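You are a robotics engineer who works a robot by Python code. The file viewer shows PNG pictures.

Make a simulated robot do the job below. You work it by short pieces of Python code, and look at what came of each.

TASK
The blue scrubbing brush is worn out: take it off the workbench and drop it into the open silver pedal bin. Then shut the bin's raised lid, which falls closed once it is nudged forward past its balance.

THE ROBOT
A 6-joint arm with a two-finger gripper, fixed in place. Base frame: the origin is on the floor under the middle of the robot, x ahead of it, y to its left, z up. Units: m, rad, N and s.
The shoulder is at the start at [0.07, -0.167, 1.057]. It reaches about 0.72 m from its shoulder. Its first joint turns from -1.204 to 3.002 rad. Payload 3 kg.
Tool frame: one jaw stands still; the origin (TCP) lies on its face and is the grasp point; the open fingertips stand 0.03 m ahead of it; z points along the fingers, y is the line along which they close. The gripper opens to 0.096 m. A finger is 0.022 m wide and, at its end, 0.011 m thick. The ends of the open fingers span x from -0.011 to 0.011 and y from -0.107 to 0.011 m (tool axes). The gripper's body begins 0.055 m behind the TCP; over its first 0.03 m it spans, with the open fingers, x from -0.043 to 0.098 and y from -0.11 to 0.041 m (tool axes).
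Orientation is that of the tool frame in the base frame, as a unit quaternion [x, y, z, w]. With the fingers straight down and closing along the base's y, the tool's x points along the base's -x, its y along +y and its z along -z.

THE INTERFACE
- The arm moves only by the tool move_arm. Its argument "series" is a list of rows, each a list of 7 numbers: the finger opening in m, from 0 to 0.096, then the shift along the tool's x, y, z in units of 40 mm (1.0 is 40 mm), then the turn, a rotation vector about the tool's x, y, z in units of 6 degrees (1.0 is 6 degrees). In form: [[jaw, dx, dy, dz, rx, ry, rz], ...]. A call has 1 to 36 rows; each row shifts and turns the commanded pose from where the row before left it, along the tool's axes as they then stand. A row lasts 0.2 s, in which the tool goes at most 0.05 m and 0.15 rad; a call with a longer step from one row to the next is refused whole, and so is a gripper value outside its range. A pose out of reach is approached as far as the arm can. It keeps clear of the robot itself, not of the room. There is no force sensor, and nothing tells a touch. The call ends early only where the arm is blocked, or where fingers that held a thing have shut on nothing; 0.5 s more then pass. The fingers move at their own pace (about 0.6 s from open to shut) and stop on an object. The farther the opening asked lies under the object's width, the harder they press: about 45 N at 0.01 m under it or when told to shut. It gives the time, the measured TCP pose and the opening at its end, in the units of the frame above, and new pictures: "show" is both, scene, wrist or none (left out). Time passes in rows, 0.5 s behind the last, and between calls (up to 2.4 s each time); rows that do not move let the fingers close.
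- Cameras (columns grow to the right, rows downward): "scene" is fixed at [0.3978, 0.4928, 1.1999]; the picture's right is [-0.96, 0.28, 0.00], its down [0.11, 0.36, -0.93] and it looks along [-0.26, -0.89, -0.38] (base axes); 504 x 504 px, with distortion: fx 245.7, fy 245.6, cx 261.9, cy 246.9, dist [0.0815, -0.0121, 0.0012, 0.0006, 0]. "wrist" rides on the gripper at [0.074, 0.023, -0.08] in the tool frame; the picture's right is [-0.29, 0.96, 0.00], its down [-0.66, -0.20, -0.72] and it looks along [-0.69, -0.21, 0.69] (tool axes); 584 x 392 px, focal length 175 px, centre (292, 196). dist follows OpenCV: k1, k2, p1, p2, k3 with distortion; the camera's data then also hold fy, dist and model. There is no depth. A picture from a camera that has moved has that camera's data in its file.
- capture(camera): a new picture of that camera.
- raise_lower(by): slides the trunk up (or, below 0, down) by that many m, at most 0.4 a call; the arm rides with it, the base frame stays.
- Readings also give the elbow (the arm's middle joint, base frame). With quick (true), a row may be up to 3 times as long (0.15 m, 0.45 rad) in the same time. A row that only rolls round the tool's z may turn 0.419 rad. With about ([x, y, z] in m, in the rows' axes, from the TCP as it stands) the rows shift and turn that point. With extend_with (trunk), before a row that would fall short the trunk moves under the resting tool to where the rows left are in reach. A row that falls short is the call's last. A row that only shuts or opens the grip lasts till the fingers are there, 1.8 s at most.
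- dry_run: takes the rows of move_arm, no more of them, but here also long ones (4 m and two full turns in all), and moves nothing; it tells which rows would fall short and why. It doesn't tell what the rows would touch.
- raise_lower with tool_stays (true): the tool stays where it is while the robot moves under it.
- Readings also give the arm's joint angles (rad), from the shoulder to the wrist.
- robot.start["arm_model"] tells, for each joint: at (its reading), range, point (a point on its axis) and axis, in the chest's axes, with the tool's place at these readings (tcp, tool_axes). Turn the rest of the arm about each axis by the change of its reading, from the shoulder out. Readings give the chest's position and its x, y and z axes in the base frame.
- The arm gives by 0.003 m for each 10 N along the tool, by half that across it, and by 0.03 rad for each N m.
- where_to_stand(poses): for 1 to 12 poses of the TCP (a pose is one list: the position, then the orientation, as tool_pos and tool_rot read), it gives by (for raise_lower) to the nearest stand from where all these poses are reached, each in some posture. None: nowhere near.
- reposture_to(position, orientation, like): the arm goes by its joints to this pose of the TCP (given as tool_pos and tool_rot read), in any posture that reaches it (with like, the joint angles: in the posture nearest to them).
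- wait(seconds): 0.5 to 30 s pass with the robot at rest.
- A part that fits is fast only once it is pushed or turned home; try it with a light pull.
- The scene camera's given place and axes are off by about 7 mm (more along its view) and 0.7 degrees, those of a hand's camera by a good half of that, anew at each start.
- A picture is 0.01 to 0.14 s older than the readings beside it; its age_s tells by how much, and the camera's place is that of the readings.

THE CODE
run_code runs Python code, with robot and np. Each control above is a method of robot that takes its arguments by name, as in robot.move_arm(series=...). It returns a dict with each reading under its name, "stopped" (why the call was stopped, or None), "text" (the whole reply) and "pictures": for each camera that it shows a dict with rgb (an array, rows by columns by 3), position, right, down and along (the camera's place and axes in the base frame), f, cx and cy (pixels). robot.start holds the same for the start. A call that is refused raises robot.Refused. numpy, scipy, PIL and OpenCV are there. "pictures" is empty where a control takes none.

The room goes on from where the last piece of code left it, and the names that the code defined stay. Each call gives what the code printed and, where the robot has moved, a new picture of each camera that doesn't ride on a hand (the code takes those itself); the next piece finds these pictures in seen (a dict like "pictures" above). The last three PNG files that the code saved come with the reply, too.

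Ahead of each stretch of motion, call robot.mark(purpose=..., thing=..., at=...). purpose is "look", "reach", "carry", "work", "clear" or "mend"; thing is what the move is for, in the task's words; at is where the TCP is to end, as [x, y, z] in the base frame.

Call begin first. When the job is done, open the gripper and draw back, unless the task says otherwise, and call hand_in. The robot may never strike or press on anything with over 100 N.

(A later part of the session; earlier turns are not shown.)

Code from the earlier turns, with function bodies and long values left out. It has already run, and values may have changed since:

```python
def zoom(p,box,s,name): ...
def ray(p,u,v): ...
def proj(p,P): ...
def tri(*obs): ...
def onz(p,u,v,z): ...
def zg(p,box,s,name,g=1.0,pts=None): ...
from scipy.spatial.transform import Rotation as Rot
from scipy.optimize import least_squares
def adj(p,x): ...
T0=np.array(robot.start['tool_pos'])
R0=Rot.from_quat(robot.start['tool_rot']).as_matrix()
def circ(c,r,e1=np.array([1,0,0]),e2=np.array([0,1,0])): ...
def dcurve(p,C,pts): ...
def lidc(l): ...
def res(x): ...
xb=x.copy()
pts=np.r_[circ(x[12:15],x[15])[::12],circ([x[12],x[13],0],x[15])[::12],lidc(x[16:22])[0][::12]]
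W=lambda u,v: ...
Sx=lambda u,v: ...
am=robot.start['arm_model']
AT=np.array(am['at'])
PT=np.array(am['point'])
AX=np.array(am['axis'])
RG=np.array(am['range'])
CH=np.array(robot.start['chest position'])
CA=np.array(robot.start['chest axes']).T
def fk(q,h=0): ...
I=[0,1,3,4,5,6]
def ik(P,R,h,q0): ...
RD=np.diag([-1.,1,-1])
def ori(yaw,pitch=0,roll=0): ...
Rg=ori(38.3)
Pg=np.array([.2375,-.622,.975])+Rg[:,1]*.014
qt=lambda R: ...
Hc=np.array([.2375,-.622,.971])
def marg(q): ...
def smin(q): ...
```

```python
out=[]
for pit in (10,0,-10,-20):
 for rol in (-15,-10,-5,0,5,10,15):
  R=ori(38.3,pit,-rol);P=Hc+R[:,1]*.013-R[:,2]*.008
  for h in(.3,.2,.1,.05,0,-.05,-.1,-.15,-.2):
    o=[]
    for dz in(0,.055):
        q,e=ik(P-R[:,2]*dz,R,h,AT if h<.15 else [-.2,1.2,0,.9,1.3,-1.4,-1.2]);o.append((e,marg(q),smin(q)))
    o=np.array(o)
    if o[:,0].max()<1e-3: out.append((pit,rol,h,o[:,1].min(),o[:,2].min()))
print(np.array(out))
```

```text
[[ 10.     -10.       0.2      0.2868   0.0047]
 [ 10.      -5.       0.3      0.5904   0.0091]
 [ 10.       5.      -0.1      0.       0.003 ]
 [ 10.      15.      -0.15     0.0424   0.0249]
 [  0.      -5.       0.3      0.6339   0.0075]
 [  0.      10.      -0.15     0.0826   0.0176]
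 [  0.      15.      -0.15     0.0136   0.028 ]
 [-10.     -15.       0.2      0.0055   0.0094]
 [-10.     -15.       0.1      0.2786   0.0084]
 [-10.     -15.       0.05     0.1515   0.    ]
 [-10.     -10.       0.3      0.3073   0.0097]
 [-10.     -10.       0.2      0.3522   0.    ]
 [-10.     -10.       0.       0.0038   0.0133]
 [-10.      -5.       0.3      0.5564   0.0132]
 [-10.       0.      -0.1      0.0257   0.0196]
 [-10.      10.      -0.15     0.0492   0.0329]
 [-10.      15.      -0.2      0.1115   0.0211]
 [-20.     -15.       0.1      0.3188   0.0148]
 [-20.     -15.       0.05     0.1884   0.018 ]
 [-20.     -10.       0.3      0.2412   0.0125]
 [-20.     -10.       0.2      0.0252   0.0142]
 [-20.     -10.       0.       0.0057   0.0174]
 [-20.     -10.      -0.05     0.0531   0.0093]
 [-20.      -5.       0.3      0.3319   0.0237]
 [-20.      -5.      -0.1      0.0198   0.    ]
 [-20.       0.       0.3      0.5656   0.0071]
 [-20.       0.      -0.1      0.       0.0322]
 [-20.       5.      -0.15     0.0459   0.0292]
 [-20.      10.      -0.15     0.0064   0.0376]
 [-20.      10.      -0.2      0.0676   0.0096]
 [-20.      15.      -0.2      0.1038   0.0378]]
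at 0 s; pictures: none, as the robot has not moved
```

```python
from scipy.spatial.transform import Slerp
from scipy.interpolate import PchipInterpolator
last=robot.start
def cur(): return np.array(last['tool_pos']),Rot.from_quat(last['tool_rot']).as_matrix()
def path(wps,step=.04,ang=.12,n=None):
    P=np.array([w[0] for w in wps]);Rs=Rot.from_matrix([w[1] for w in wps]);J=[w[2] for w in wps]
    d=[max(np.linalg.norm(P[i+1]-P[i])/step,(Rs[i].inv()*Rs[i+1]).magnitude()/ang,.3) for i in range(len(P)-1)]
    s=np.r_[0,np.cumsum(d)];n=n or int(np.ceil(s[-1]))+1
    wt=np.ones(n)
    if n>2: wt[0]=wt[-1]=.5
    t=np.clip(np.cumsum(wt)/wt.sum()*s[-1],0,s[-1])
    return list(zip(PchipInterpolator(s,P)(t),Slerp(s,Rs)(t).as_matrix(),np.interp(t,s,J)))
def rows(P,R,ps):
    o=[]
    for p,r,j in ps:
        o.append([float(j)]+(R.T@(p-P)/.04).tolist()+(np.degrees(Rot.from_matrix(R.T@r).as_rotvec())/6).tolist());P,R=p,r
    return o
hd=np.array([np.cos(np.radians(38.3)),np.sin(np.radians(38.3)),0])
for pit,rol,h in[(-5,0,-.11),(-5,4,-.13),(-8,5,-.14),(0,5,-.13)]:
    R=ori(38.3,pit,-rol);G=Hc+.01*hd+R[:,1]*.011-R[:,2]*.008;Pre=G+R[:,1]*.012+[0,0,.02]
    o=[]
    for P in(Pre,G,G-[0,0,.01],G+[.01,.01,.04],G+[.04,.08,.07]):
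        q,e=ik(P,R,h,AT);o.append('e%.3f m%.2f s%.3f'%(e,marg(q),smin(q)))
    print(pit,rol,h,o)
    up=np.array([0,0,-h])
    ps=path([(T0,R0,.096),(Pre+up,R,.07)])+[(G+up,R,.07),(G+up+[.01,.01,.04],R,.07),(G+up+[.04,.08,.07],R,.07)]
    print(robot.dry_run(series=rows(T0,R0,ps))['text'])
```

```text
-5 0 -0.11 ['e0.000 m0.03 s0.030', 'e0.000 m0.08 s0.027', 'e0.000 m0.07 s0.027', 'e0.000 m0.07 s0.019', 'e0.000 m0.05 s0.043']
would fall short: row 3, 4, 5, 6, 7, 8, 9, 10, 11 (row 3: joint 5 at its end (1 is at the shoulder); short by 0.029 m and 0.07 rad; another posture of the arm reaches the last pose; with extend_with the robot looks for a place from which the rows are in reach)
-5 4 -0.13 ['e0.000 m0.05 s0.032', 'e0.000 m0.09 s0.030', 'e0.000 m0.07 s0.030', 'e0.000 m0.10 s0.022', 'e0.000 m0.08 s0.044']
would fall short: row 3, 4, 5, 6, 7, 8, 9, 10 (row 3: joint 5 at its end (1 is at the shoulder); short by 0.023 m and 0.052 rad; another posture of the arm reaches the last pose; with extend_with the robot looks for a place from which the rows are in reach)
-8 5 -0.14 ['e0.000 m0.05 s0.034', 'e0.000 m0.09 s0.032', 'e0.000 m0.07 s0.032', 'e0.000 m0.10 s0.023', 'e0.000 m0.07 s0.044']
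would fall short: row 3, 4, 5, 6, 7, 8, 9, 10 (row 3: joint 5 at its end (1 is at the shoulder); short by 0.019 m and 0.052 rad; another posture of the arm reaches the last pose; with extend_with the robot looks for a place from which the rows are in reach)
0 5 -0.13 ['e0.000 m0.05 s0.030', 'e0.000 m0.09 s0.028', 'e0.000 m0.07 s0.027', 'e0.000 m0.10 s0.020', 'e0.000 m0.09 s0.043']
would fall short: row 3, 4, 5, 6, 7, 8, 9, 10 (row 3: joint 5 at its end (1 is at the shoulder); short by 0.024 m and 0.07 rad; another posture of the arm reaches the last pose; with extend_with the robot looks for a place from which the rows are in reach)
at 0 s; pictures: scene
```

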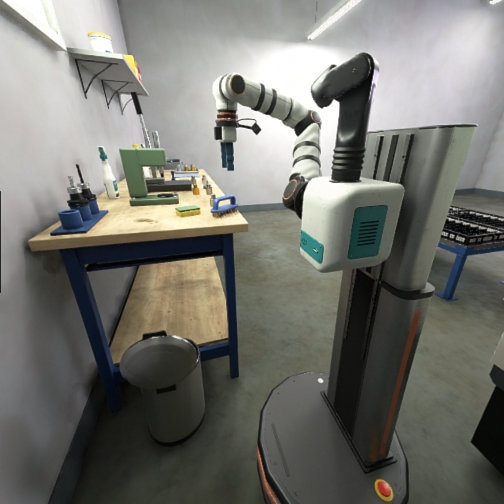

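```python
def jpath(qs,h,js,step=.04,ang=.12):
    qs=np.array(qs);t=np.linspace(0,len(qs)-1,20*(len(qs)-1)+1)
    Q=PchipInterpolator(np.arange(len(qs)),qs)(t);F=[fk(q,h) for q in Q]
    d=[max(np.linalg.norm(F[i+1][0][-1]-F[i][0][-1])/step,Rot.from_matrix(F[i][1].T@F[i+1][1]).magnitude()/ang,np.abs(Q[i+1]-Q[i]).max()/.22) for i in range(len(F)-1)]
    s=np.r_[0,np.cumsum(d)];n=int(np.ceil(s[-1]))+1;wt=np.ones(n);wt[0]=wt[-1]=.5
    tt=np.interp(np.cumsum(wt)/wt.sum()*s[-1],s,t);Q=PchipInterpolator(np.arange(len(qs)),qs)(tt)
    return [(fk(q,h)[0][-1],fk(q,h)[1],np.interp(u,np.arange(len(qs)),js)) for q,u in zip(Q,tt)],Q
for pit,rol,h in[(-5,0,-.11),(-5,4,-.13),(-8,5,-.14),(0,5,-.13),(0,10,-.16)]:
    R=ori(38.3,pit,-rol);G=Hc+.01*hd+R[:,1]*.011-R[:,2]*.008;Pre=G+R[:,1]*.012+[0,0,.02]
    q,e=ik(Pre,R,h,AT);up=np.array([0,0,-h])
    ps,Q=jpath([AT,q],0,[.096,.07])
    print(pit,rol,h,q)
    if rol==4: print(np.array([np.r_[p,r[:,2]] for p,r,j in ps]))
    ps+=[(G+up,R,.07),(G+up+[.01,.01,.04],R,.07),(G+up+[.04,.08,.07],R,.07)]
    print(robot.dry_run(series=rows(T0,R0,ps))['text'])
```

```text
-5 0 -0.11 [ 0.1179  2.0875  0.      0.9948  1.8649 -1.9755 -1.236 ]
every row is in reach
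-5 4 -0.13 [ 0.1778  2.1082  0.      1.0316  1.8387 -1.9606 -1.2224]
[[ 0.2562 -0.361   1.152   0.0186 -0.009  -0.9998]
 [ 0.2663 -0.388   1.1597  0.0502 -0.024  -0.9985]
 [ 0.2739 -0.4198  1.1651  0.0752 -0.0415 -0.9963]
 [ 0.2775 -0.4548  1.1667  0.0886 -0.0605 -0.9942]
 [ 0.2759 -0.49    1.1641  0.0875 -0.0786 -0.9931]
 [ 0.2692 -0.5239  1.1574  0.0718 -0.0941 -0.993 ]
 [ 0.2574 -0.5557  1.1473  0.0422 -0.1049 -0.9936]
 [ 0.241  -0.5842  1.1345  0.0001 -0.1093 -0.994 ]
 [ 0.2312 -0.597   1.1274 -0.025  -0.1086 -0.9938]]
every row is in reach
-8 5 -0.14 [ 0.1578  2.1369  0.      1.0442  1.8217 -1.9559 -1.2249]
every row is in reach
0 5 -0.13 [ 0.226   2.0906  0.      1.0089  1.8685 -1.953  -1.2255]
every row is in reach
0 10 -0.16 [ 0.2418  2.1507  0.      1.0058  1.8817 -1.9156 -1.2343]
every row is in reach
at 0 s; pictures: scene
```

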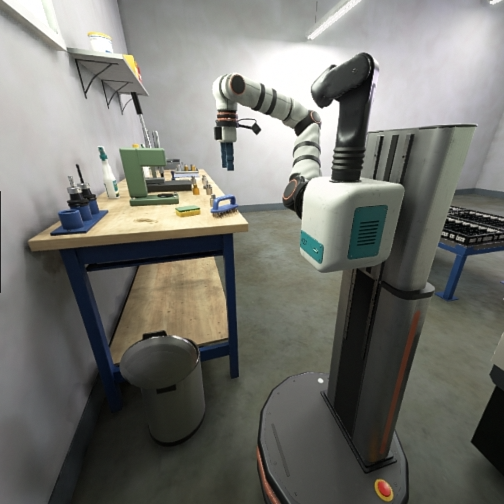

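```python
Rg=ori(38.3,0,-5);G=Hc+.01*hd+Rg[:,1]*.011-Rg[:,2]*.008;Pre=G+Rg[:,1]*.012+[0,0,.02]
q,e=ik(Pre,Rg,-.13,AT);ps,Q=jpath([AT,q],0,[.096,.065])
robot.mark(purpose='reach',thing='blue scrubbing brush',at=G.tolist())
last=robot.move_arm(series=rows(T0,R0,ps),show='wrist');print(last['text'],ps[-1][0])
w1=last['pictures']['wrist']
zg(w1,(100,0,400,220),4,'a.png',1,np.array([Hc+hd*t for t in np.linspace(-.04,.04,9)]+[[.3066,-.5591,.9302],[.1683,-.4514,.898]]))
```

```text
time_s: 3.1
tool_pos: [0.2301, -0.5956, 1.128]
tool_rot: [-0.329, 0.943, -0.041, 0.014]
finger_gap: 0.064
joint angles: [0.265, 2.087, 0.0, 1.051, 1.859, -1.97, -1.197]
elbow: [0.0645, -0.3955, 1.1881]
joints allow a turn about the tool's z of: [4.189, -1.745]
trunk travel left (down, up): [-0.634, 0.306]
chest position: [-0.0011, -0.0037, 1.0568]
chest axes: [[1.0, 0.0, 0.0003], [0.0, 1.0, 0.0031], [-0.0003, -0.0031, 1.0]] [ 0.2307 -0.5973  1.127 ]
at 3 s; pictures: scene, a.png
```

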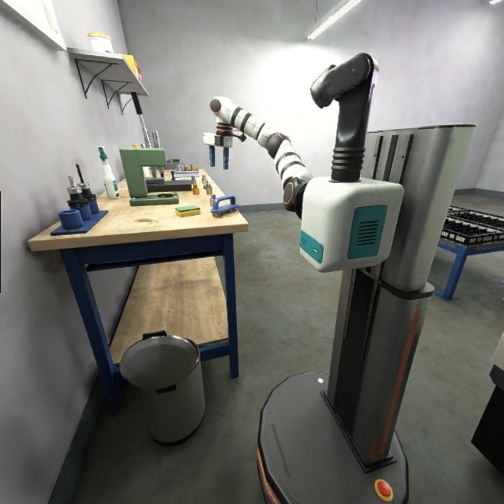

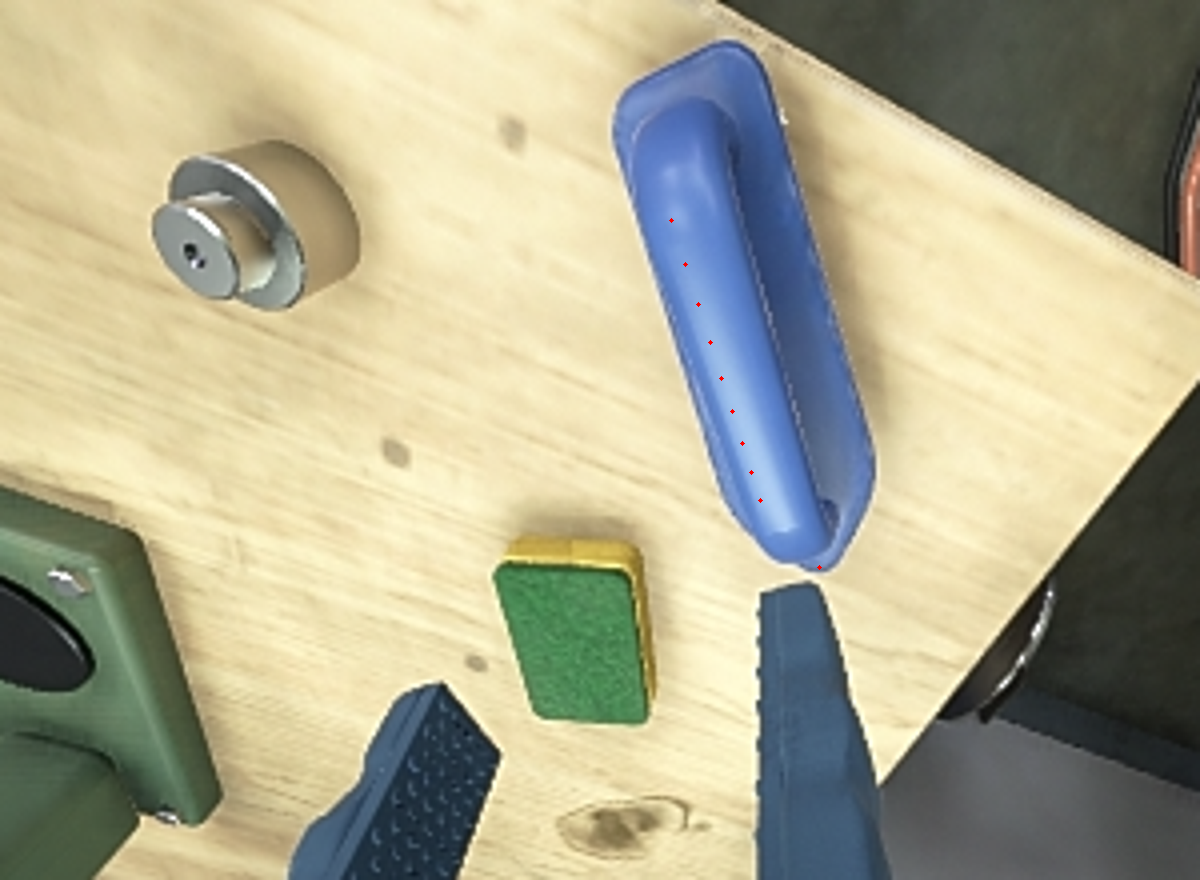

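```python
W1=lambda u,v:(w1,100+u/4,v/4)
nrm=np.array([-hd[1],hd[0],0])
loc=lambda P:np.array([(P-Hc)@hd,(P-Hc)@nrm]).round(4)
for z in(.965,.97,.975,.98):
    print(z,'w1',[loc(onz(*W1(*a),z)) for a in[(655,260),(740,230),(732,460),(800,440)]],'w0',[loc(onz(*W(*a),z)) for a in[(170,610),(200,528),(380,686),(400,615)]])
print('tip',tri(W1(824,570),W(650,672)),'weight',tri(W1(194,254),W(80,780)),'spot',tri(W1(396,452),W(400,803)))
print('rear',loc(onz(*W1(665,62),.932)),'tip',loc(onz(*W1(824,572),.932)),'side',loc(onz(*W1(830,300),.932)))
```

```text
0.965 w1 [array([-0.0325, -0.0097]), array([-0.0321,  0.0161]), array([ 0.0265, -0.0066]), array([0.0261, 0.0176])] w0 [array([-0.0381, -0.0292]), array([-0.0285,  0.0108]), array([ 0.021 , -0.0242]), array([0.0245, 0.0116])]
0.97 w1 [array([-0.0331, -0.0082]), array([-0.0328,  0.0169]), array([ 0.0247, -0.0054]), array([0.0243, 0.0184])] w0 [array([-0.0348, -0.0236]), array([-0.0254,  0.0156]), array([ 0.0231, -0.0188]), array([0.0265, 0.0165])]
0.975 w1 [array([-0.0338, -0.007 ]), array([-0.0335,  0.0176]), array([ 0.0228, -0.0042]), array([0.0225, 0.0191])] w0 [array([-0.0316, -0.018 ]), array([-0.0223,  0.0205]), array([ 0.0253, -0.0132]), array([0.0287, 0.0213])]
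0.98 w1 [array([-0.0344, -0.0056]), array([-0.0341,  0.0185]), array([ 0.021 , -0.0028]), array([0.0207, 0.0199])] w0 [array([-0.0283, -0.0123]), array([-0.0192,  0.0254]), array([ 0.0275, -0.0077]), array([0.0307, 0.0262])]
tip (array([ 0.3058, -0.5574,  0.933 ]), [0.0005, 0.0005]) weight (array([ 0.269 , -0.7791,  0.9643]), [0.0008, 0.0008]) spot (array([ 0.3467, -0.7486,  0.9027]), [0.0003, 0.0003])
rear [-0.0688  0.0025] tip [0.0947 0.0083] side [-0.0022  0.0336]
at 3 s; pictures: none, as the robot has not moved
```

```python
H2=Hc+.012*hd+.0075*nrm;H2[2]=.979
G=H2+Rg[:,1]*.0118-Rg[:,2]*.005
robot.mark(purpose='reach',thing='blue scrubbing brush',at=G.tolist())
last=robot.raise_lower(by=-.12);print(last['text'],G)
w2=robot.capture(camera='wrist')['pictures']['wrist']
zg(w2,(0,0,584,392),2,'a.png',1,np.array([H2+hd*t+nrm*s for t in np.linspace(-.04,.04,9) for s in(-.0115,0,.0115)]+[[.3058,-.5574,.933]]))
P,R=cur();print(robot.dry_run(series=rows(P,R,path([(P,R,.064),(G,Rg,.045)])))['text'])
```

```text
time_s: 5.1
tool_pos: [0.2294, -0.5943, 1.0092]
tool_rot: [-0.329, 0.943, -0.041, 0.014]
finger_gap: 0.064
joint angles: [0.255, 2.094, 0.0, 1.04, 1.868, -1.969, -1.204]
elbow: [0.065, -0.3945, 1.0691]
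trunk travel left (down, up): [-0.514, 0.426]
chest position: [-0.0004, -0.0019, 0.9359]
chest axes: [[1.0, 0.0, 0.0003], [0.0, 1.0, 0.0029], [-0.0003, -0.0029, 1.0]] [ 0.2347 -0.5991  0.983 ]
every row is in reach
at 5 s; pictures: scene, a.png
```

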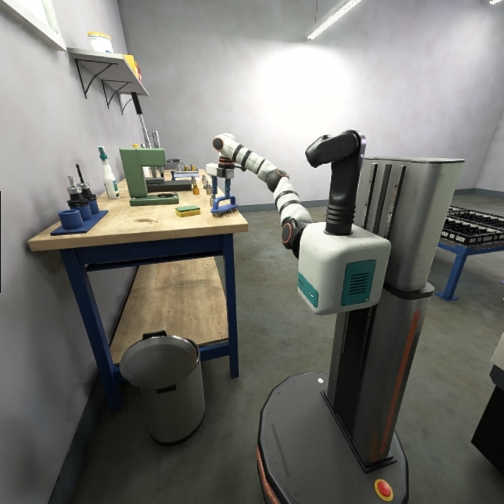

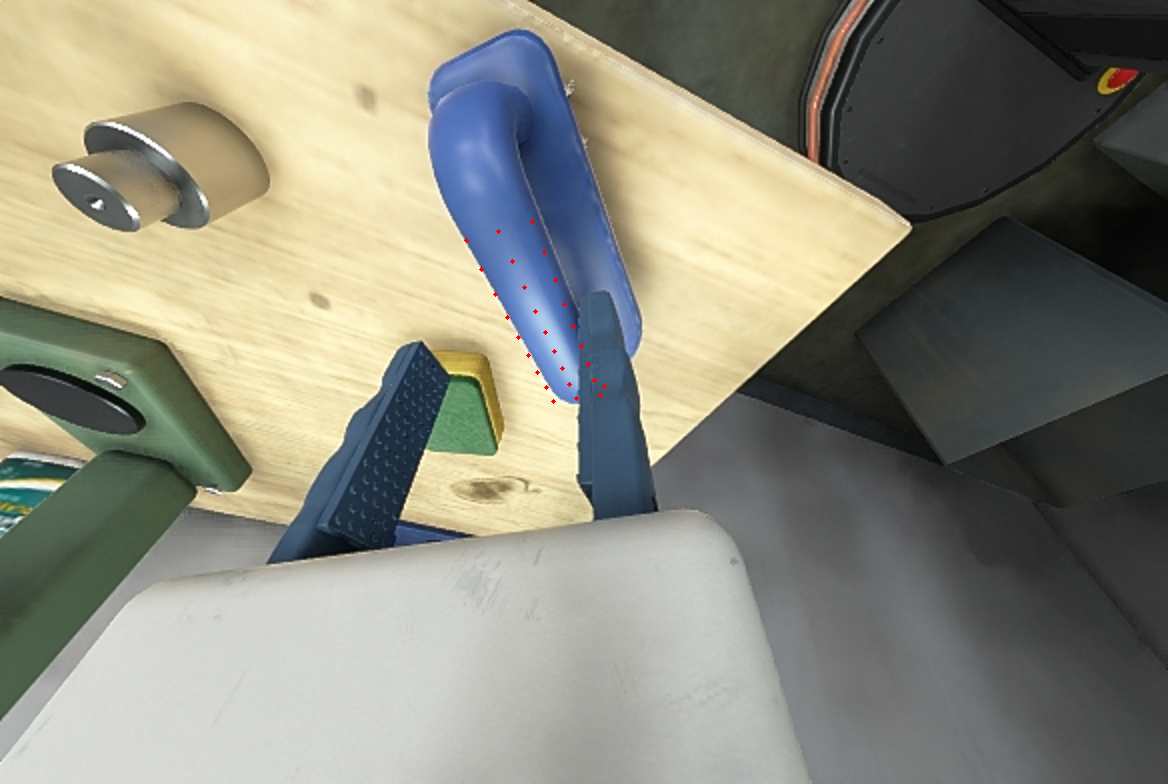

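```python
P,R=cur();G2=G-Rg[:,1]*.0008
robot.mark(purpose='reach',thing='blue scrubbing brush',at=G2.tolist())
ps=[((P+G2)/2+Rg[:,1]*.001,Rg,.055),(G2,Rg,.04),(G2,Rg,0.0)]
last=robot.move_arm(series=rows(P,R,ps),show='wrist');print(last['text'])
w3=last['pictures']['wrist'];zg(w3,(0,0,584,392),2,'a.png')
```

```text
time_s: 7.2
tool_pos: [0.2354, -0.5988, 0.9818]
tool_rot: [-0.325, 0.945, -0.044, 0.013]
finger_gap: 0.025
joint angles: [0.377, 1.965, 0.0, 1.148, 1.721, -1.993, -1.133]
elbow: [0.0588, -0.4066, 1.0367]
joints allow a turn about the tool's z of: [4.014, -1.745]
trunk travel left (down, up): [-0.514, 0.426]
chest position: [-0.0002, -0.0019, 0.9359]
chest axes: [[1.0, 0.0, 0.0001], [0.0, 1.0, 0.003], [-0.0001, -0.003, 1.0]]
at 7 s; pictures: scene, a.png
```

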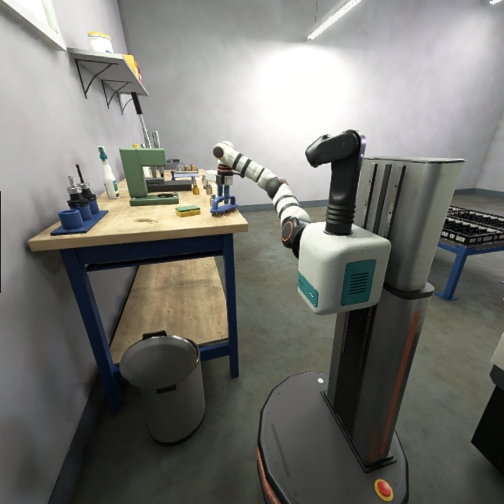

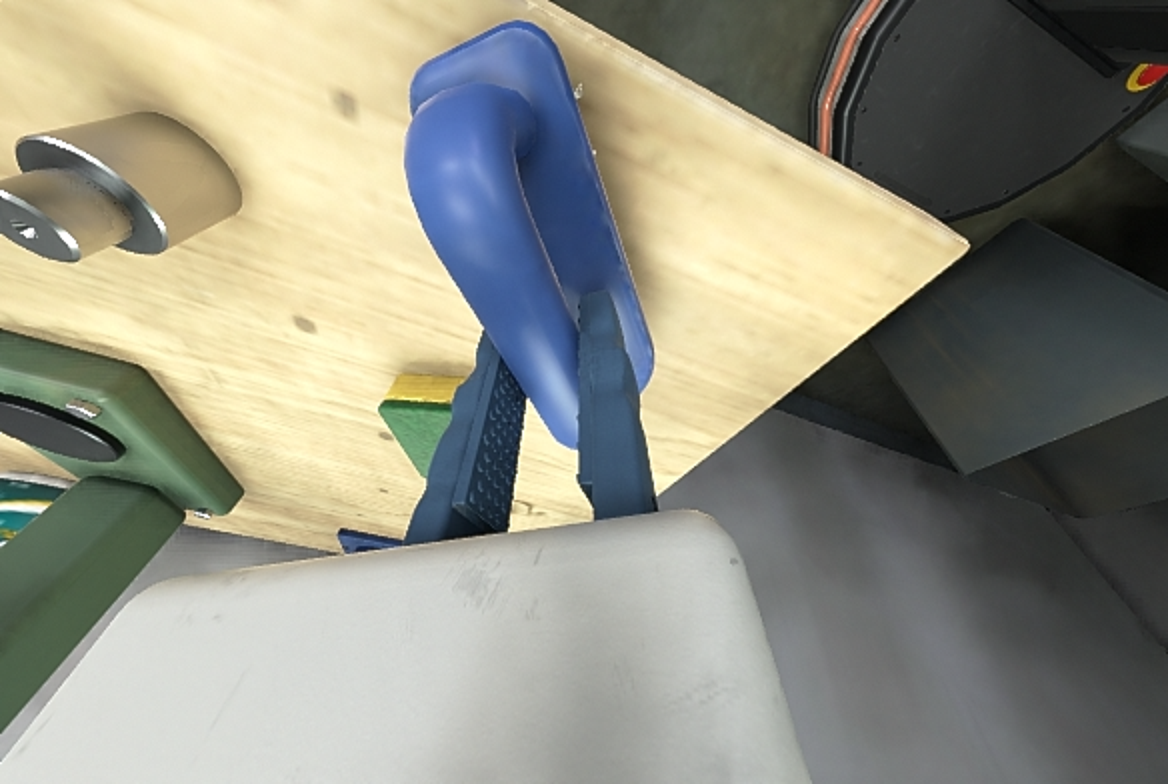

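```python
import itertools
Pq,Rq=cur();qg=np.array(last['joint angles'])
bp=[Hc*[1,1,0]+hd*a+nrm*(.0075+b)+[0,0,z] for a,b in[(-.07,-.025),(-.07,.025),(0,-.03),(0,.03),(.05,-.03),(.05,.03),(.096,0)] for z in(.9,.94)]
BR=(np.array(bp)-Pq)@Rq;BC=Rq.T@(Hc*[1,1,0]+hd*.012+nrm*.0075+[0,0,.935]-Pq)
BODY=np.array(list(itertools.product(np.linspace(-.043,.098,5),np.linspace(-.11,.041,5),[-.055,-.085,-.11])))
def fing(j): return np.array(list(itertools.product([-.011,.011],[.011,-j-.011],np.linspace(-.05,.03,6))))
def dbox(P,lo,hi): return np.linalg.norm(np.maximum(np.maximum(np.array(lo)-P,P-np.array(hi)),0),axis=1)
BIN=xb[12:16].copy();LID=xb[16:22].copy()
def obst(P):
    bench=np.min([dbox(P,[.166,-3,.863],[.88,-.448,.903]),dbox(P,[.22,-3,.75],[.84,-.505,.87]),dbox(P,[.22,-.56,0],[.27,-.505,.87])],0)
    _,e1,e2,b=lidc(LID);e3=np.cross(e2,e1);L=(P-LID[:3])@np.array([e1,e2,e3]).T
    lid=np.minimum(np.hypot(np.maximum(np.hypot(L[:,0],L[:,1])-LID[3],0),np.maximum(np.abs(L[:,2]-.012)-.016,0)),dbox(L,[-.035,.1,-.005],[.035,.15,.015]))
    rim=np.hypot(np.hypot(P[:,0]-BIN[0],P[:,1]-BIN[1])-BIN[3],np.maximum(P[:,2]-BIN[2],0))
    return np.array([bench,lid,rim])
def clear(q,h,brush=True,j=.025,fingers=True):
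    p,R=fk(q,h);pts=[];rad=[]
    for a,b,r in[(p[1],p[3],.06),(p[3],p[4],.055),(p[4],p[5],.05),(p[5],p[7]-R[:,2]*.11,.045)]:
        pts+=list(np.linspace(a,b,8));rad+=[r]*8
    T=np.concatenate([BODY]+([fing(j)] if fingers else [])+([BR] if brush else []))@R.T+p[-1]
    return np.r_[(obst(np.array(pts))-rad).min(1),obst(T).min(1)]
h1=-.12;h2=-.52
for yaw,pit in[(0,30),(-10,30),(-10,25),(-20,25),(0,35),(10,35)]:
    R=ori(yaw,pit);Pd=np.r_[BIN[:2],.335]-R@BC
    q,e=ik(Pd,R,h2,[-.5,2.3,0,1.8,1.7,-.4,.7]);print('drop',yaw,pit,Pd,q.round(2),round(e,3),clear(q,h2).round(3))
for P in[(.36,-.29,1.0),(.38,-.29,1.05),(.42,-.29,1.08),(.34,-.27,.98),(.4,-.27,1.1)]:
  for yaw,pit,rol in[(0,15,0),(0,25,0),(0,35,0),(-10,25,0)]:
    q,e=ik(np.array(P),ori(yaw,pit,rol),h1,AT)
    print(P,yaw,pit,q.round(2),round(e,3),np.min([clear(q,h) for h in np.linspace(h1,h2,21)],0).round(3))
```

```text
drop 0 30 [ 0.5103 -0.3828  0.3765] [-0.5   2.29  0.    1.84  1.85 -0.42  0.5 ] 0.0 [0.082 0.082 0.085 0.101 0.082 0.029]
drop -10 30 [ 0.512  -0.3789  0.3765] [-0.51  2.3   0.    1.89  1.57 -0.46  0.93] 0.0 [0.087 0.064 0.085 0.095 0.064 0.029]
drop -10 25 [ 0.5157 -0.3795  0.3784] [-0.58  2.49  0.    1.76  2.08 -0.45  0.58] 0.0 [0.117 0.066 0.095 0.102 0.066 0.028]
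drop -20 25 [ 0.5179 -0.3765  0.3784] [-0.6   2.52  0.    1.79  1.93 -0.47  0.92] 0.0 [0.126 0.049 0.095 0.11  0.04  0.028]
drop 0 35 [ 0.5068 -0.3828  0.3743] [-0.42  2.08  0.    1.92  1.43 -0.47  0.73] 0.0 [0.056 0.082 0.075 0.094 0.082 0.026]
drop 10 35 [ 0.5059 -0.3876  0.3743] [-0.43  2.14  0.    1.84  1.88 -0.41  0.19] 0.0 [0.058 0.098 0.075 0.109 0.081 0.026]
(0.36, -0.29, 1.0) 0 15 [ 0.36  2.57  0.    2.03  2.58 -1.21  0.24] 0.027 [0.082 0.16  0.318 0.027 0.032 0.165]
(0.36, -0.29, 1.0) 0 25 [ 0.44  2.57  0.    2.14  2.5  -1.08  0.33] 0.01 [0.098 0.163 0.323 0.04  0.023 0.17 ]
(0.36, -0.29, 1.0) 0 35 [ 0.58  2.42  0.    2.29  2.26 -1.03  0.53] 0.0 [0.093 0.166 0.324 0.048 0.02  0.16 ]
(0.36, -0.29, 1.0) -10 25 [ 0.46  2.57  0.    2.19  2.42 -1.07  0.55] 0.017 [0.104 0.162 0.322 0.035 0.035 0.169]
(0.38, -0.29, 1.05) 0 15 [ 0.35  2.57  0.    1.86  2.65 -1.26  0.14] 0.055 [0.058 0.188 0.347 0.008 0.047 0.194]
(0.38, -0.29, 1.05) 0 25 [ 0.43  2.57  0.    1.97  2.58 -1.12  0.2 ] 0.038 [0.074 0.189 0.352 0.02  0.044 0.187]
(0.38, -0.29, 1.05) 0 35 [ 0.5   2.57  0.    2.08  2.49 -0.98  0.3 ] 0.02 [0.09  0.189 0.355 0.033 0.044 0.186]
(0.38, -0.29, 1.05) -10 25 [ 0.45  2.57  0.    2.02  2.5  -1.1   0.42] 0.044 [0.082 0.187 0.35  0.017 0.053 0.187]
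(0.42, -0.29, 1.08) 0 15 [ 0.27  2.57  0.    1.73  2.71 -1.22  0.05] 0.084 [0.039 0.187 0.353 0.    0.051 0.188]
(0.42, -0.29, 1.08) 0 25 [ 0.34  2.57  0.    1.83  2.64 -1.06  0.11] 0.065 [0.054 0.186 0.357 0.004 0.051 0.188]
(0.42, -0.29, 1.08) 0 35 [ 0.4   2.57  0.    1.95  2.54 -0.91  0.2 ] 0.046 [0.07  0.184 0.358 0.017 0.042 0.192]
(0.42, -0.29, 1.08) -10 25 [ 0.36  2.57  0.    1.9   2.54 -1.03  0.33] 0.071 [0.064 0.185 0.355 0.002 0.055 0.186]
(0.34, -0.27, 0.98) 0 15 [ 0.43  2.57  0.    2.18  2.58 -1.17  0.32] 0.024 [0.102 0.155 0.31  0.047 0.031 0.157]
(0.34, -0.27, 0.98) 0 25 [ 0.53  2.57  0.    2.29  2.48 -1.04  0.42] 0.009 [0.113 0.16  0.315 0.06  0.023 0.162]
(0.34, -0.27, 0.98) 0 35 [ 0.71  2.26  0.    2.45  2.13 -1.13  0.72] 0.0 [0.096 0.166 0.317 0.068 0.02  0.161]
(0.34, -0.27, 0.98) -10 25 [ 0.54  2.57  0.    2.34  2.41 -1.03  0.64] 0.016 [0.117 0.16  0.314 0.055 0.023 0.16 ]
(0.4, -0.27, 1.1) 0 15 [ 0.36  2.57  0.    1.76  2.75 -1.25  0.07] 0.095 [0.045 0.207 0.37  0.002 0.059 0.208]
(0.4, -0.27, 1.1) 0 25 [ 0.44  2.57  0.    1.87  2.68 -1.1   0.12] 0.078 [0.06  0.207 0.374 0.013 0.063 0.206]
(0.4, -0.27, 1.1) 0 35 [ 0.51  2.57  0.    1.99  2.58 -0.94  0.2 ] 0.059 [0.076 0.207 0.376 0.025 0.057 0.209]
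(0.4, -0.27, 1.1) -10 25 [ 0.46  2.57  0.    1.93  2.58 -1.07  0.34] 0.084 [0.069 0.207 0.372 0.01  0.063 0.204]
at 7 s; pictures: none, as the robot has not moved
```

```python
from scipy.optimize import minimize
for q4 in(1.6,1.8,2.0,2.2,2.4,2.5):
    w=fk([0,2.52,0,q4,0,0,0])[0][5];print(q4,'wrist y',w[1].round(3),'r',np.hypot(w[0]-.07,w[2]-1.056).round(3))
Rd=ori(5,30);Pd=np.r_[BIN[:2],.335]-Rd@BC
qd,e=ik(Pd,Rd,h2,[-.5,2.3,0,1.8,1.7,-.4,.7]);print(qd,e)
def full(z): q=np.zeros(7);q[I]=z;return q
def cl(q): return np.min([clear(q,h) for h in np.linspace(h1,h2,11)],0),np.min([clear(q+(qd-q)*t,h2) for t in np.linspace(.1,.7,5)],0)
def cost(z):
    q=full(z);a,b=cl(q);p,R=fk(q,h1)
    return 3000*(np.maximum(.07-np.r_[a,b[:5]],0)**2).sum()+.15*(((q-qg)**2).sum()+((q-qd)**2).sum())+100*(p[-1][2]-1.01)**2
o=minimize(cost,[.45,2.45,2.2,2.3,-1.2,.1],method='SLSQP',bounds=list(zip(RG[I,0]+.07,RG[I,1]-.07)),options=dict(maxiter=40,eps=1e-3))
qm=full(o.x);p,R=fk(qm,h1);print(qm,p[[3,5,7]],R,cl(qm),sep='\n')
```

```text
1.6 wrist y -0.285 r 0.391
1.8 wrist y -0.255 r 0.363
2.0 wrist y -0.225 r 0.329
2.2 wrist y -0.197 r 0.291
2.4 wrist y -0.172 r 0.248
2.5 wrist y -0.161 r 0.225
[-0.5076  2.3186  0.      1.7837  2.0766 -0.4088  0.2176] 5.104839961825907e-10
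[ 0.6891  2.4806  0.      2.3441  1.8979 -0.9818  0.8026]
[[-0.0407 -0.3281  1.1137]
 [ 0.2172 -0.2662  1.1844]
 [ 0.3618 -0.3168  1.072 ]]
[[-0.6139  0.2099  0.761 ]
 [-0.0002  0.964  -0.266 ]
 [-0.7894 -0.1634 -0.5917]]
(array([0.1155, 0.211 , 0.3746, 0.0398, 0.0905, 0.2148]), array([0.1036, 0.0596, 0.1849, 0.081 , 0.049 , 0.0437]))
at 7 s; pictures: none, as the robot has not moved
```

```python
def check(ps,h,q,brush=True,verbose=True):
    for p,r,j in ps:
        q2,e=ik(p,r,h,q)
        if verbose: print(p.round(3),'e%.3f m%.2f dq%.2f'%(e,marg(q2),np.abs(q2-q).max()),clear(q2,h,brush,max(j,.025) if brush else j).round(3))
        q=q2
    return q
Pm=np.array([.345,-.30,1.045]);Rm=ori(-12,48)
qm,e=ik(Pm,Rm,h1,qm);print(qm,e,cl(qm))
ql,e=ik(Pq+[.008,.012,.04],ori(38,0,-6),h1,qg);print(ql,e)
ps,Q=jpath([ql,qm],h1,[0,0])
ps=[(Pq+[.002,.003,.014],ori(38,0,-5.3),0),(Pq+[.008,.012,.04],ori(38,0,-6),0)]+ps
check(ps,h1,qg);print(robot.dry_run(series=rows(Pq,Rq,ps))['text'])
psB=path([(Pq,Rq,0),(Pq+[.01,.015,.04],ori(38,0,-6),0),(np.array([.31,-.46,1.055]),ori(17,18,-8),0),(Pm,Rm,0)],step=.035,ang=.12)
check(psB,h1,qg);print(robot.dry_run(series=rows(Pq,Rq,psB))['text'])
```

```text
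[ 0.7761  2.3706  0.      2.3963  2.0051 -1.0762  0.8799] 8.553240483754698e-12 (array([0.1097, 0.207 , 0.3631, 0.0429, 0.0687, 0.195 ]), array([0.099 , 0.0598, 0.1816, 0.0849, 0.0328, 0.0307]))
[ 0.1602  2.1616  0.      0.9951  1.9578 -1.9214 -1.205 ] 2.310905983162748e-13
[ 0.237 -0.596  0.996] e0.000 m0.06 dq0.10 [0.129 0.486 0.649 0.011 0.47  0.588]
[ 0.243 -0.587  1.022] e0.000 m0.09 dq0.14 [0.148 0.486 0.649 0.037 0.479 0.611]
[ 0.254 -0.581  1.027] e0.000 m0.12 dq0.09 [0.152 0.486 0.649 0.04  0.477 0.614]
[ 0.275 -0.567  1.037] e0.000 m0.20 dq0.18 [0.158 0.486 0.649 0.047 0.475 0.623]
[ 0.295 -0.549  1.046] e0.000 m0.27 dq0.18 [0.164 0.486 0.649 0.052 0.475 0.631]
[ 0.311 -0.528  1.055] e0.000 m0.34 dq0.18 [0.17  0.486 0.649 0.056 0.472 0.638]
[ 0.326 -0.504  1.063] e0.000 m0.32 dq0.18 [0.175 0.486 0.649 0.059 0.464 0.639]
[ 0.337 -0.477  1.069] e0.000 m0.30 dq0.19 [0.181 0.486 0.649 0.06  0.458 0.632]
[ 0.346 -0.447  1.073] e0.000 m0.28 dq0.19 [0.187 0.486 0.649 0.059 0.447 0.625]
[ 0.352 -0.416  1.074] e0.000 m0.26 dq0.19 [0.192 0.486 0.649 0.059 0.428 0.618]
[ 0.354 -0.383  1.071] e0.000 m0.25 dq0.20 [0.196 0.486 0.649 0.061 0.403 0.611]
[ 0.353 -0.349  1.064] e0.000 m0.23 dq0.20 [0.201 0.486 0.649 0.071 0.38  0.603]
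[ 0.348 -0.316  1.052] e0.000 m0.18 dq0.20 [0.205 0.486 0.649 0.101 0.36  0.592]
[ 0.345 -0.3    1.045] e0.000 m0.12 dq0.10 [0.207 0.486 0.649 0.119 0.352 0.584]
every row is in reach
[ 0.239 -0.595  0.999] e0.000 m0.06 dq0.12 [0.132 0.486 0.649 0.014 0.471 0.591]
[ 0.247 -0.582  1.024] e0.000 m0.09 dq0.13 [0.15  0.486 0.649 0.038 0.476 0.612]
[ 0.26  -0.56   1.036] e0.000 m0.11 dq0.17 [0.159 0.486 0.649 0.044 0.471 0.624]
[ 0.277 -0.532  1.045] e0.000 m0.15 dq0.21 [0.167 0.486 0.649 0.048 0.462 0.634]
[ 0.293 -0.5    1.052] e0.000 m0.22 dq0.21 [0.175 0.486 0.649 0.05  0.453 0.636]
[ 0.307 -0.469  1.055] e0.000 m0.30 dq0.20 [0.181 0.486 0.649 0.049 0.441 0.629]
[ 0.316 -0.442  1.055] e0.000 m0.31 dq0.20 [0.182 0.486 0.649 0.045 0.431 0.619]
[ 0.324 -0.415  1.055] e0.000 m0.33 dq0.19 [0.182 0.486 0.649 0.043 0.421 0.61 ]
[ 0.331 -0.389  1.054] e0.000 m0.34 dq0.19 [0.182 0.486 0.649 0.042 0.407 0.603]
[ 0.337 -0.363  1.053] e0.000 m0.34 dq0.19 [0.184 0.486 0.649 0.058 0.388 0.598]
[ 0.342 -0.338  1.051] e0.000 m0.31 dq0.19 [0.189 0.486 0.649 0.081 0.371 0.592]
[ 0.344 -0.312  1.047] e0.000 m0.18 dq0.20 [0.199 0.486 0.649 0.107 0.357 0.587]
[ 0.345 -0.3    1.045] e0.000 m0.12 dq0.10 [0.207 0.486 0.649 0.119 0.352 0.584]
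every row is in reach
at 7 s; pictures: scene
```

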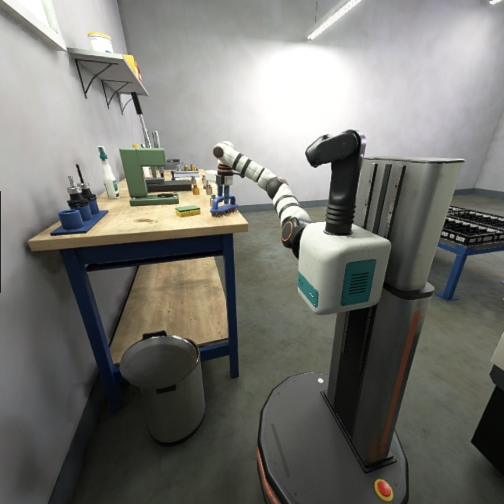

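```python
Pm=np.array([.342,-.293,1.045]);qm,e=ik(Pm,Rm,h1,qm)
ps,Q=jpath([ql,qm],h1,[0,0])
ps=[(Pq+[.002,.003,.014],ori(38,0,-5.3),0),(Pq+[.008,.012,.04],ori(38,0,-6),0)]+ps[1:]
rw=rows(Pq,Rq,ps);t=robot.dry_run(series=rw)['text'];print(t,cl(qm)[0])
assert 'every row' in t
robot.mark(purpose='carry',thing='blue scrubbing brush',at=Pm.tolist())
last=robot.move_arm(series=rw,show='wrist');print(last['text'])
w4=last['pictures']['wrist'];zg(w4,(0,0,584,392),2,'a.png',.8,pts)
s=robot.capture(camera='scene')['pictures']['scene'];zg(s,(130,100,340,280),5,'b.png')
```

```text
every row is in reach [0.1217 0.2084 0.3654 0.0499 0.0674 0.197 ]
Traceback (most recent call last):
  File "code18", line 8, in <module>
    last=robot.move_arm(series=rw,show='wrist');print(last['text'])
Refused: row 3 steps farther than a row can; nothing moved
at 7 s; pictures: scene
```

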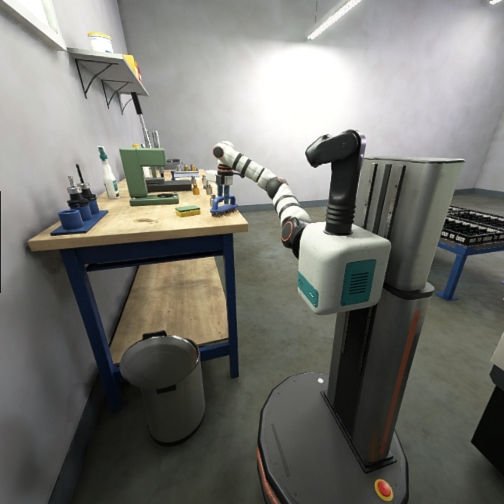

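```python
ps,Q=jpath([ql,qm],h1,[0,0])
ps=[(Pq+[.002,.003,.014],ori(38,0,-5.3),0),(Pq+[.008,.012,.035],ori(38,0,-6),0)]+ps
rw=rows(Pq,Rq,ps);t=robot.dry_run(series=rw)['text'];assert 'every row' in t
robot.mark(purpose='carry',thing='blue scrubbing brush',at=Pm.tolist())
last=robot.move_arm(series=rw,show='wrist');print(last['text'])
w4=last['pictures']['wrist'];zg(w4,(0,0,584,392),2,'a.png',.8,pts)
s=robot.capture(camera='scene')['pictures']['scene'];zg(s,(130,100,340,280),5,'b.png')
print(cl(np.array(last['joint angles']))[0])
```

```text
time_s: 10.5
tool_pos: [0.3399, -0.2976, 1.0462]
tool_rot: [0.095, 0.909, -0.04, 0.404]
finger_gap: 0.025
joint angles: [0.775, 2.459, 0.0, 2.391, 2.091, -1.016, 0.836]
elbow: [-0.0526, -0.3313, 1.0985]
joints allow a turn about the tool's z of: [2.094, -3.84]
trunk travel left (down, up): [-0.514, 0.426]
chest position: [-0.0003, -0.0029, 0.9359]
chest axes: [[1.0, 0.0, 0.0003], [0.0, 1.0, 0.0022], [-0.0003, -0.0022, 1.0]]
[0.1191 0.212  0.3685 0.0474 0.0709 0.2001]
at 10 s; pictures: scene, a.png, b.png
```

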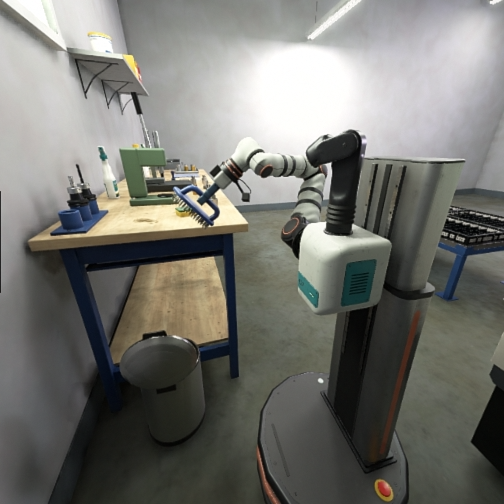

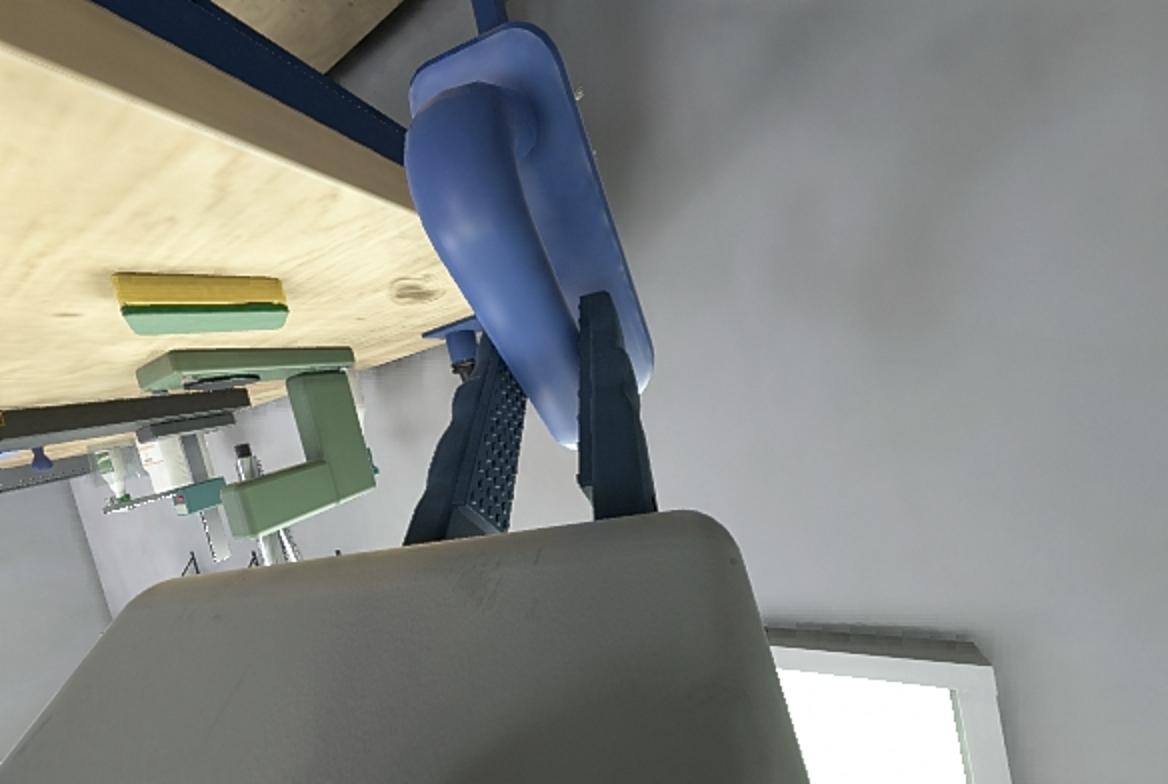

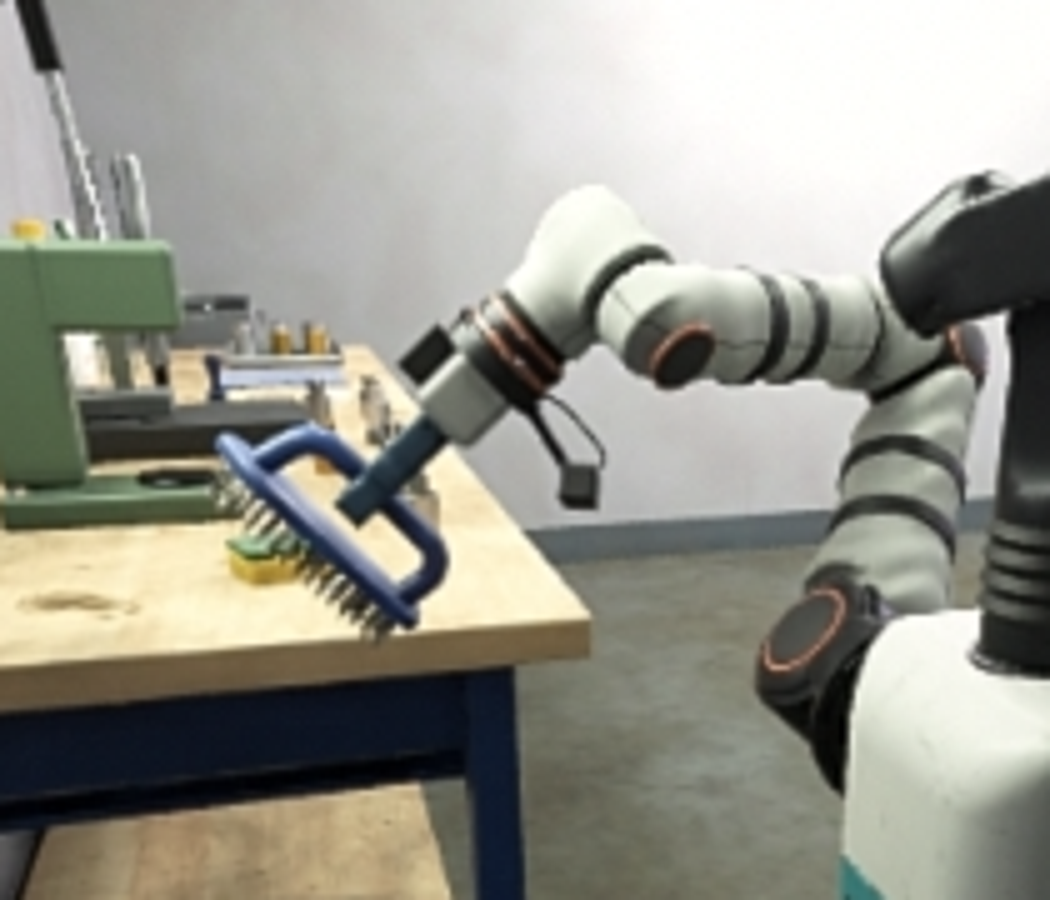

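```python
P,R=cur()
robot.mark(purpose='carry',thing='blue scrubbing brush',at=(P-[0,0,.4]).tolist())
last=robot.raise_lower(by=-.4);print(last['text'])
w5=robot.capture(camera='wrist')['pictures']['wrist'];zg(w5,(0,0,584,392),2,'a.png',.7,pts)
P,R=cur();q=np.array(last['joint angles'])
Ra=ori(3,32);Pa=Pd+[0,0,.10]
ps=path([(P,R,0),(np.array([.43,-.365,.59]),ori(-3,40),0),(Pa,Ra,0)],step=.036)
q2=check(ps,h2,q);ps2=path([(Pa,Ra,0),(Pd,Rd,0)],step=.03);check(ps2,h2,q2);print(robot.dry_run(series=rows(P,R,ps+ps2))['text'])
```

```text
time_s: 15.8
tool_pos: [0.3407, -0.2964, 0.6472]
tool_rot: [0.095, 0.909, -0.04, 0.404]
finger_gap: 0.025
joint angles: [0.78, 2.443, 0.0, 2.396, 2.077, -1.026, 0.848]
elbow: [-0.0517, -0.3314, 0.6995]
trunk travel left (down, up): [-0.114, 0.826]
chest position: [0.0, -0.0004, 0.5365]
chest axes: [[1.0, 0.0, 0.0004], [0.0, 1.0, 0.0023], [-0.0004, -0.0023, 1.0]]
[ 0.353 -0.308  0.642] e0.000 m0.16 dq0.17 [0.134 0.201 0.357 0.096 0.066 0.189]
[ 0.378 -0.331  0.629] e0.000 m0.24 dq0.19 [0.119 0.182 0.335 0.073 0.067 0.168]
[ 0.402 -0.349  0.613] e0.000 m0.34 dq0.10 [0.1   0.164 0.314 0.057 0.079 0.148]
[ 0.424 -0.362  0.596] e0.000 m0.43 dq0.14 [0.086 0.148 0.293 0.042 0.088 0.129]
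[ 0.445 -0.37   0.575] e0.000 m0.41 dq0.16 [0.082 0.131 0.271 0.039 0.092 0.111]
[ 0.465 -0.377  0.551] e0.000 m0.34 dq0.16 [0.081 0.116 0.247 0.053 0.095 0.092]
[ 0.484 -0.382  0.524] e0.000 m0.27 dq0.16 [0.082 0.103 0.221 0.073 0.092 0.075]
[ 0.501 -0.385  0.493] e0.000 m0.19 dq0.17 [0.088 0.096 0.194 0.094 0.091 0.064]
[ 0.51  -0.385  0.477] e0.000 m0.14 dq0.09 [0.094 0.094 0.18  0.104 0.09  0.063]
[ 0.51  -0.385  0.464] e0.000 m0.16 dq0.04 [0.092 0.093 0.168 0.105 0.089 0.056]
[ 0.51  -0.385  0.439] e0.000 m0.20 dq0.08 [0.089 0.092 0.144 0.106 0.087 0.044]
[ 0.51  -0.385  0.414] e0.000 m0.23 dq0.07 [0.086 0.091 0.12  0.108 0.085 0.041]
[ 0.51  -0.385  0.389] e0.000 m0.24 dq0.06 [0.084 0.09  0.097 0.109 0.084 0.031]
[ 0.51  -0.385  0.377] e0.000 m0.25 dq0.04 [0.084 0.089 0.085 0.11  0.083 0.029]
every row is in reach
at 16 s; pictures: scene, a.png
```

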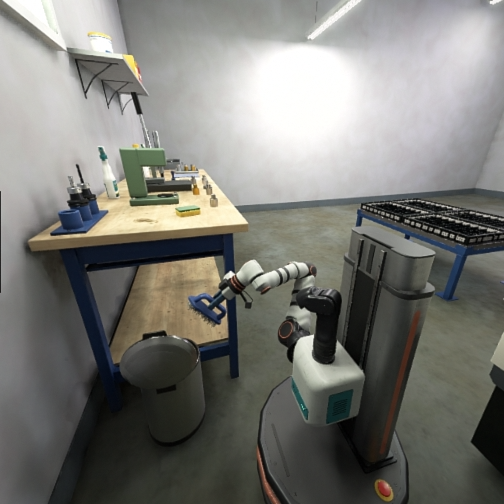

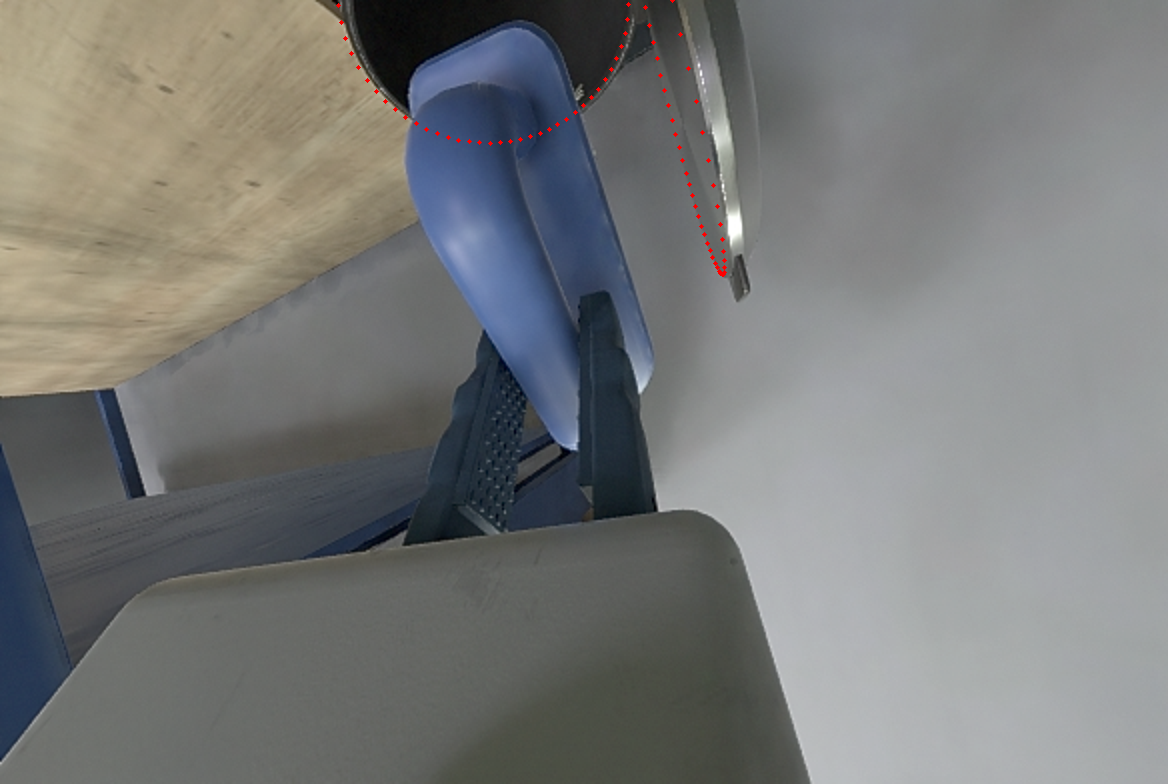

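```python
Pd2=Pd+[.002,.001,.012]
ps=path([(P,R,0),(np.array([.43,-.362,.58]),ori(-3,40),0),(Pd2+[-.005,0,.085],Ra,0),(Pd2,Rd,0)],step=.036)
check(ps,h2,q);rw=rows(P,R,ps);assert 'every row' in robot.dry_run(series=rw)['text']
robot.mark(purpose='carry',thing='blue scrubbing brush',at=Pd2.tolist())
last=robot.move_arm(series=rw,show='wrist');print(last['text'])
w6=last['pictures']['wrist'];zg(w6,(0,0,584,392),2,'a.png',.7,pts[(pts-w6['position'])@w6['along']>.02])
s=robot.capture(camera='scene')['pictures']['scene'];zg(s,(100,260,300,460),5,'b.png',.7)
```

```text
[ 0.354 -0.308  0.64 ] e0.000 m0.15 dq0.19 [0.135 0.2   0.355 0.097 0.065 0.187]
[ 0.378 -0.329  0.624] e0.000 m0.22 dq0.24 [0.122 0.178 0.33  0.076 0.065 0.163]
[ 0.402 -0.347  0.606] e0.000 m0.31 dq0.09 [0.096 0.158 0.306 0.061 0.076 0.141]
[ 0.425 -0.36   0.585] e0.000 m0.39 dq0.15 [0.083 0.14  0.282 0.044 0.084 0.119]
[ 0.448 -0.369  0.562] e0.000 m0.47 dq0.19 [0.079 0.121 0.257 0.043 0.089 0.098]
[ 0.474 -0.376  0.535] e0.000 m0.33 dq0.21 [0.082 0.105 0.231 0.062 0.089 0.08 ]
[ 0.495 -0.382  0.506] e0.000 m0.22 dq0.19 [0.086 0.096 0.205 0.086 0.089 0.068]
[ 0.507 -0.384  0.475] e0.000 m0.17 dq0.14 [0.091 0.093 0.178 0.101 0.089 0.06 ]
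[ 0.51  -0.384  0.443] e0.000 m0.19 dq0.08 [0.09  0.091 0.147 0.106 0.087 0.045]
[ 0.512 -0.384  0.407] e0.000 m0.21 dq0.09 [0.09  0.09  0.114 0.111 0.083 0.04 ]
[ 0.512 -0.384  0.389] e0.000 m0.21 dq0.05 [0.089 0.089 0.097 0.112 0.083 0.029]
time_s: 18.6
tool_pos: [0.5116, -0.3816, 0.3876]
tool_rot: [-0.042, 0.965, 0.013, 0.26]
finger_gap: 0.025
joint angles: [-0.485, 2.347, 0.0, 1.78, 2.129, -0.424, 0.192]
elbow: [0.1802, -0.3547, 0.6842]
joints allow a turn about the tool's z of: [2.793, -3.142]
trunk travel left (down, up): [-0.114, 0.826]
chest position: [0.0006, -0.0007, 0.5385]
chest axes: [[1.0, 0.0, -0.0008], [0.0, 1.0, 0.0025], [0.0008, -0.0025, 1.0]]
at 19 s; pictures: scene, a.png, b.png
```

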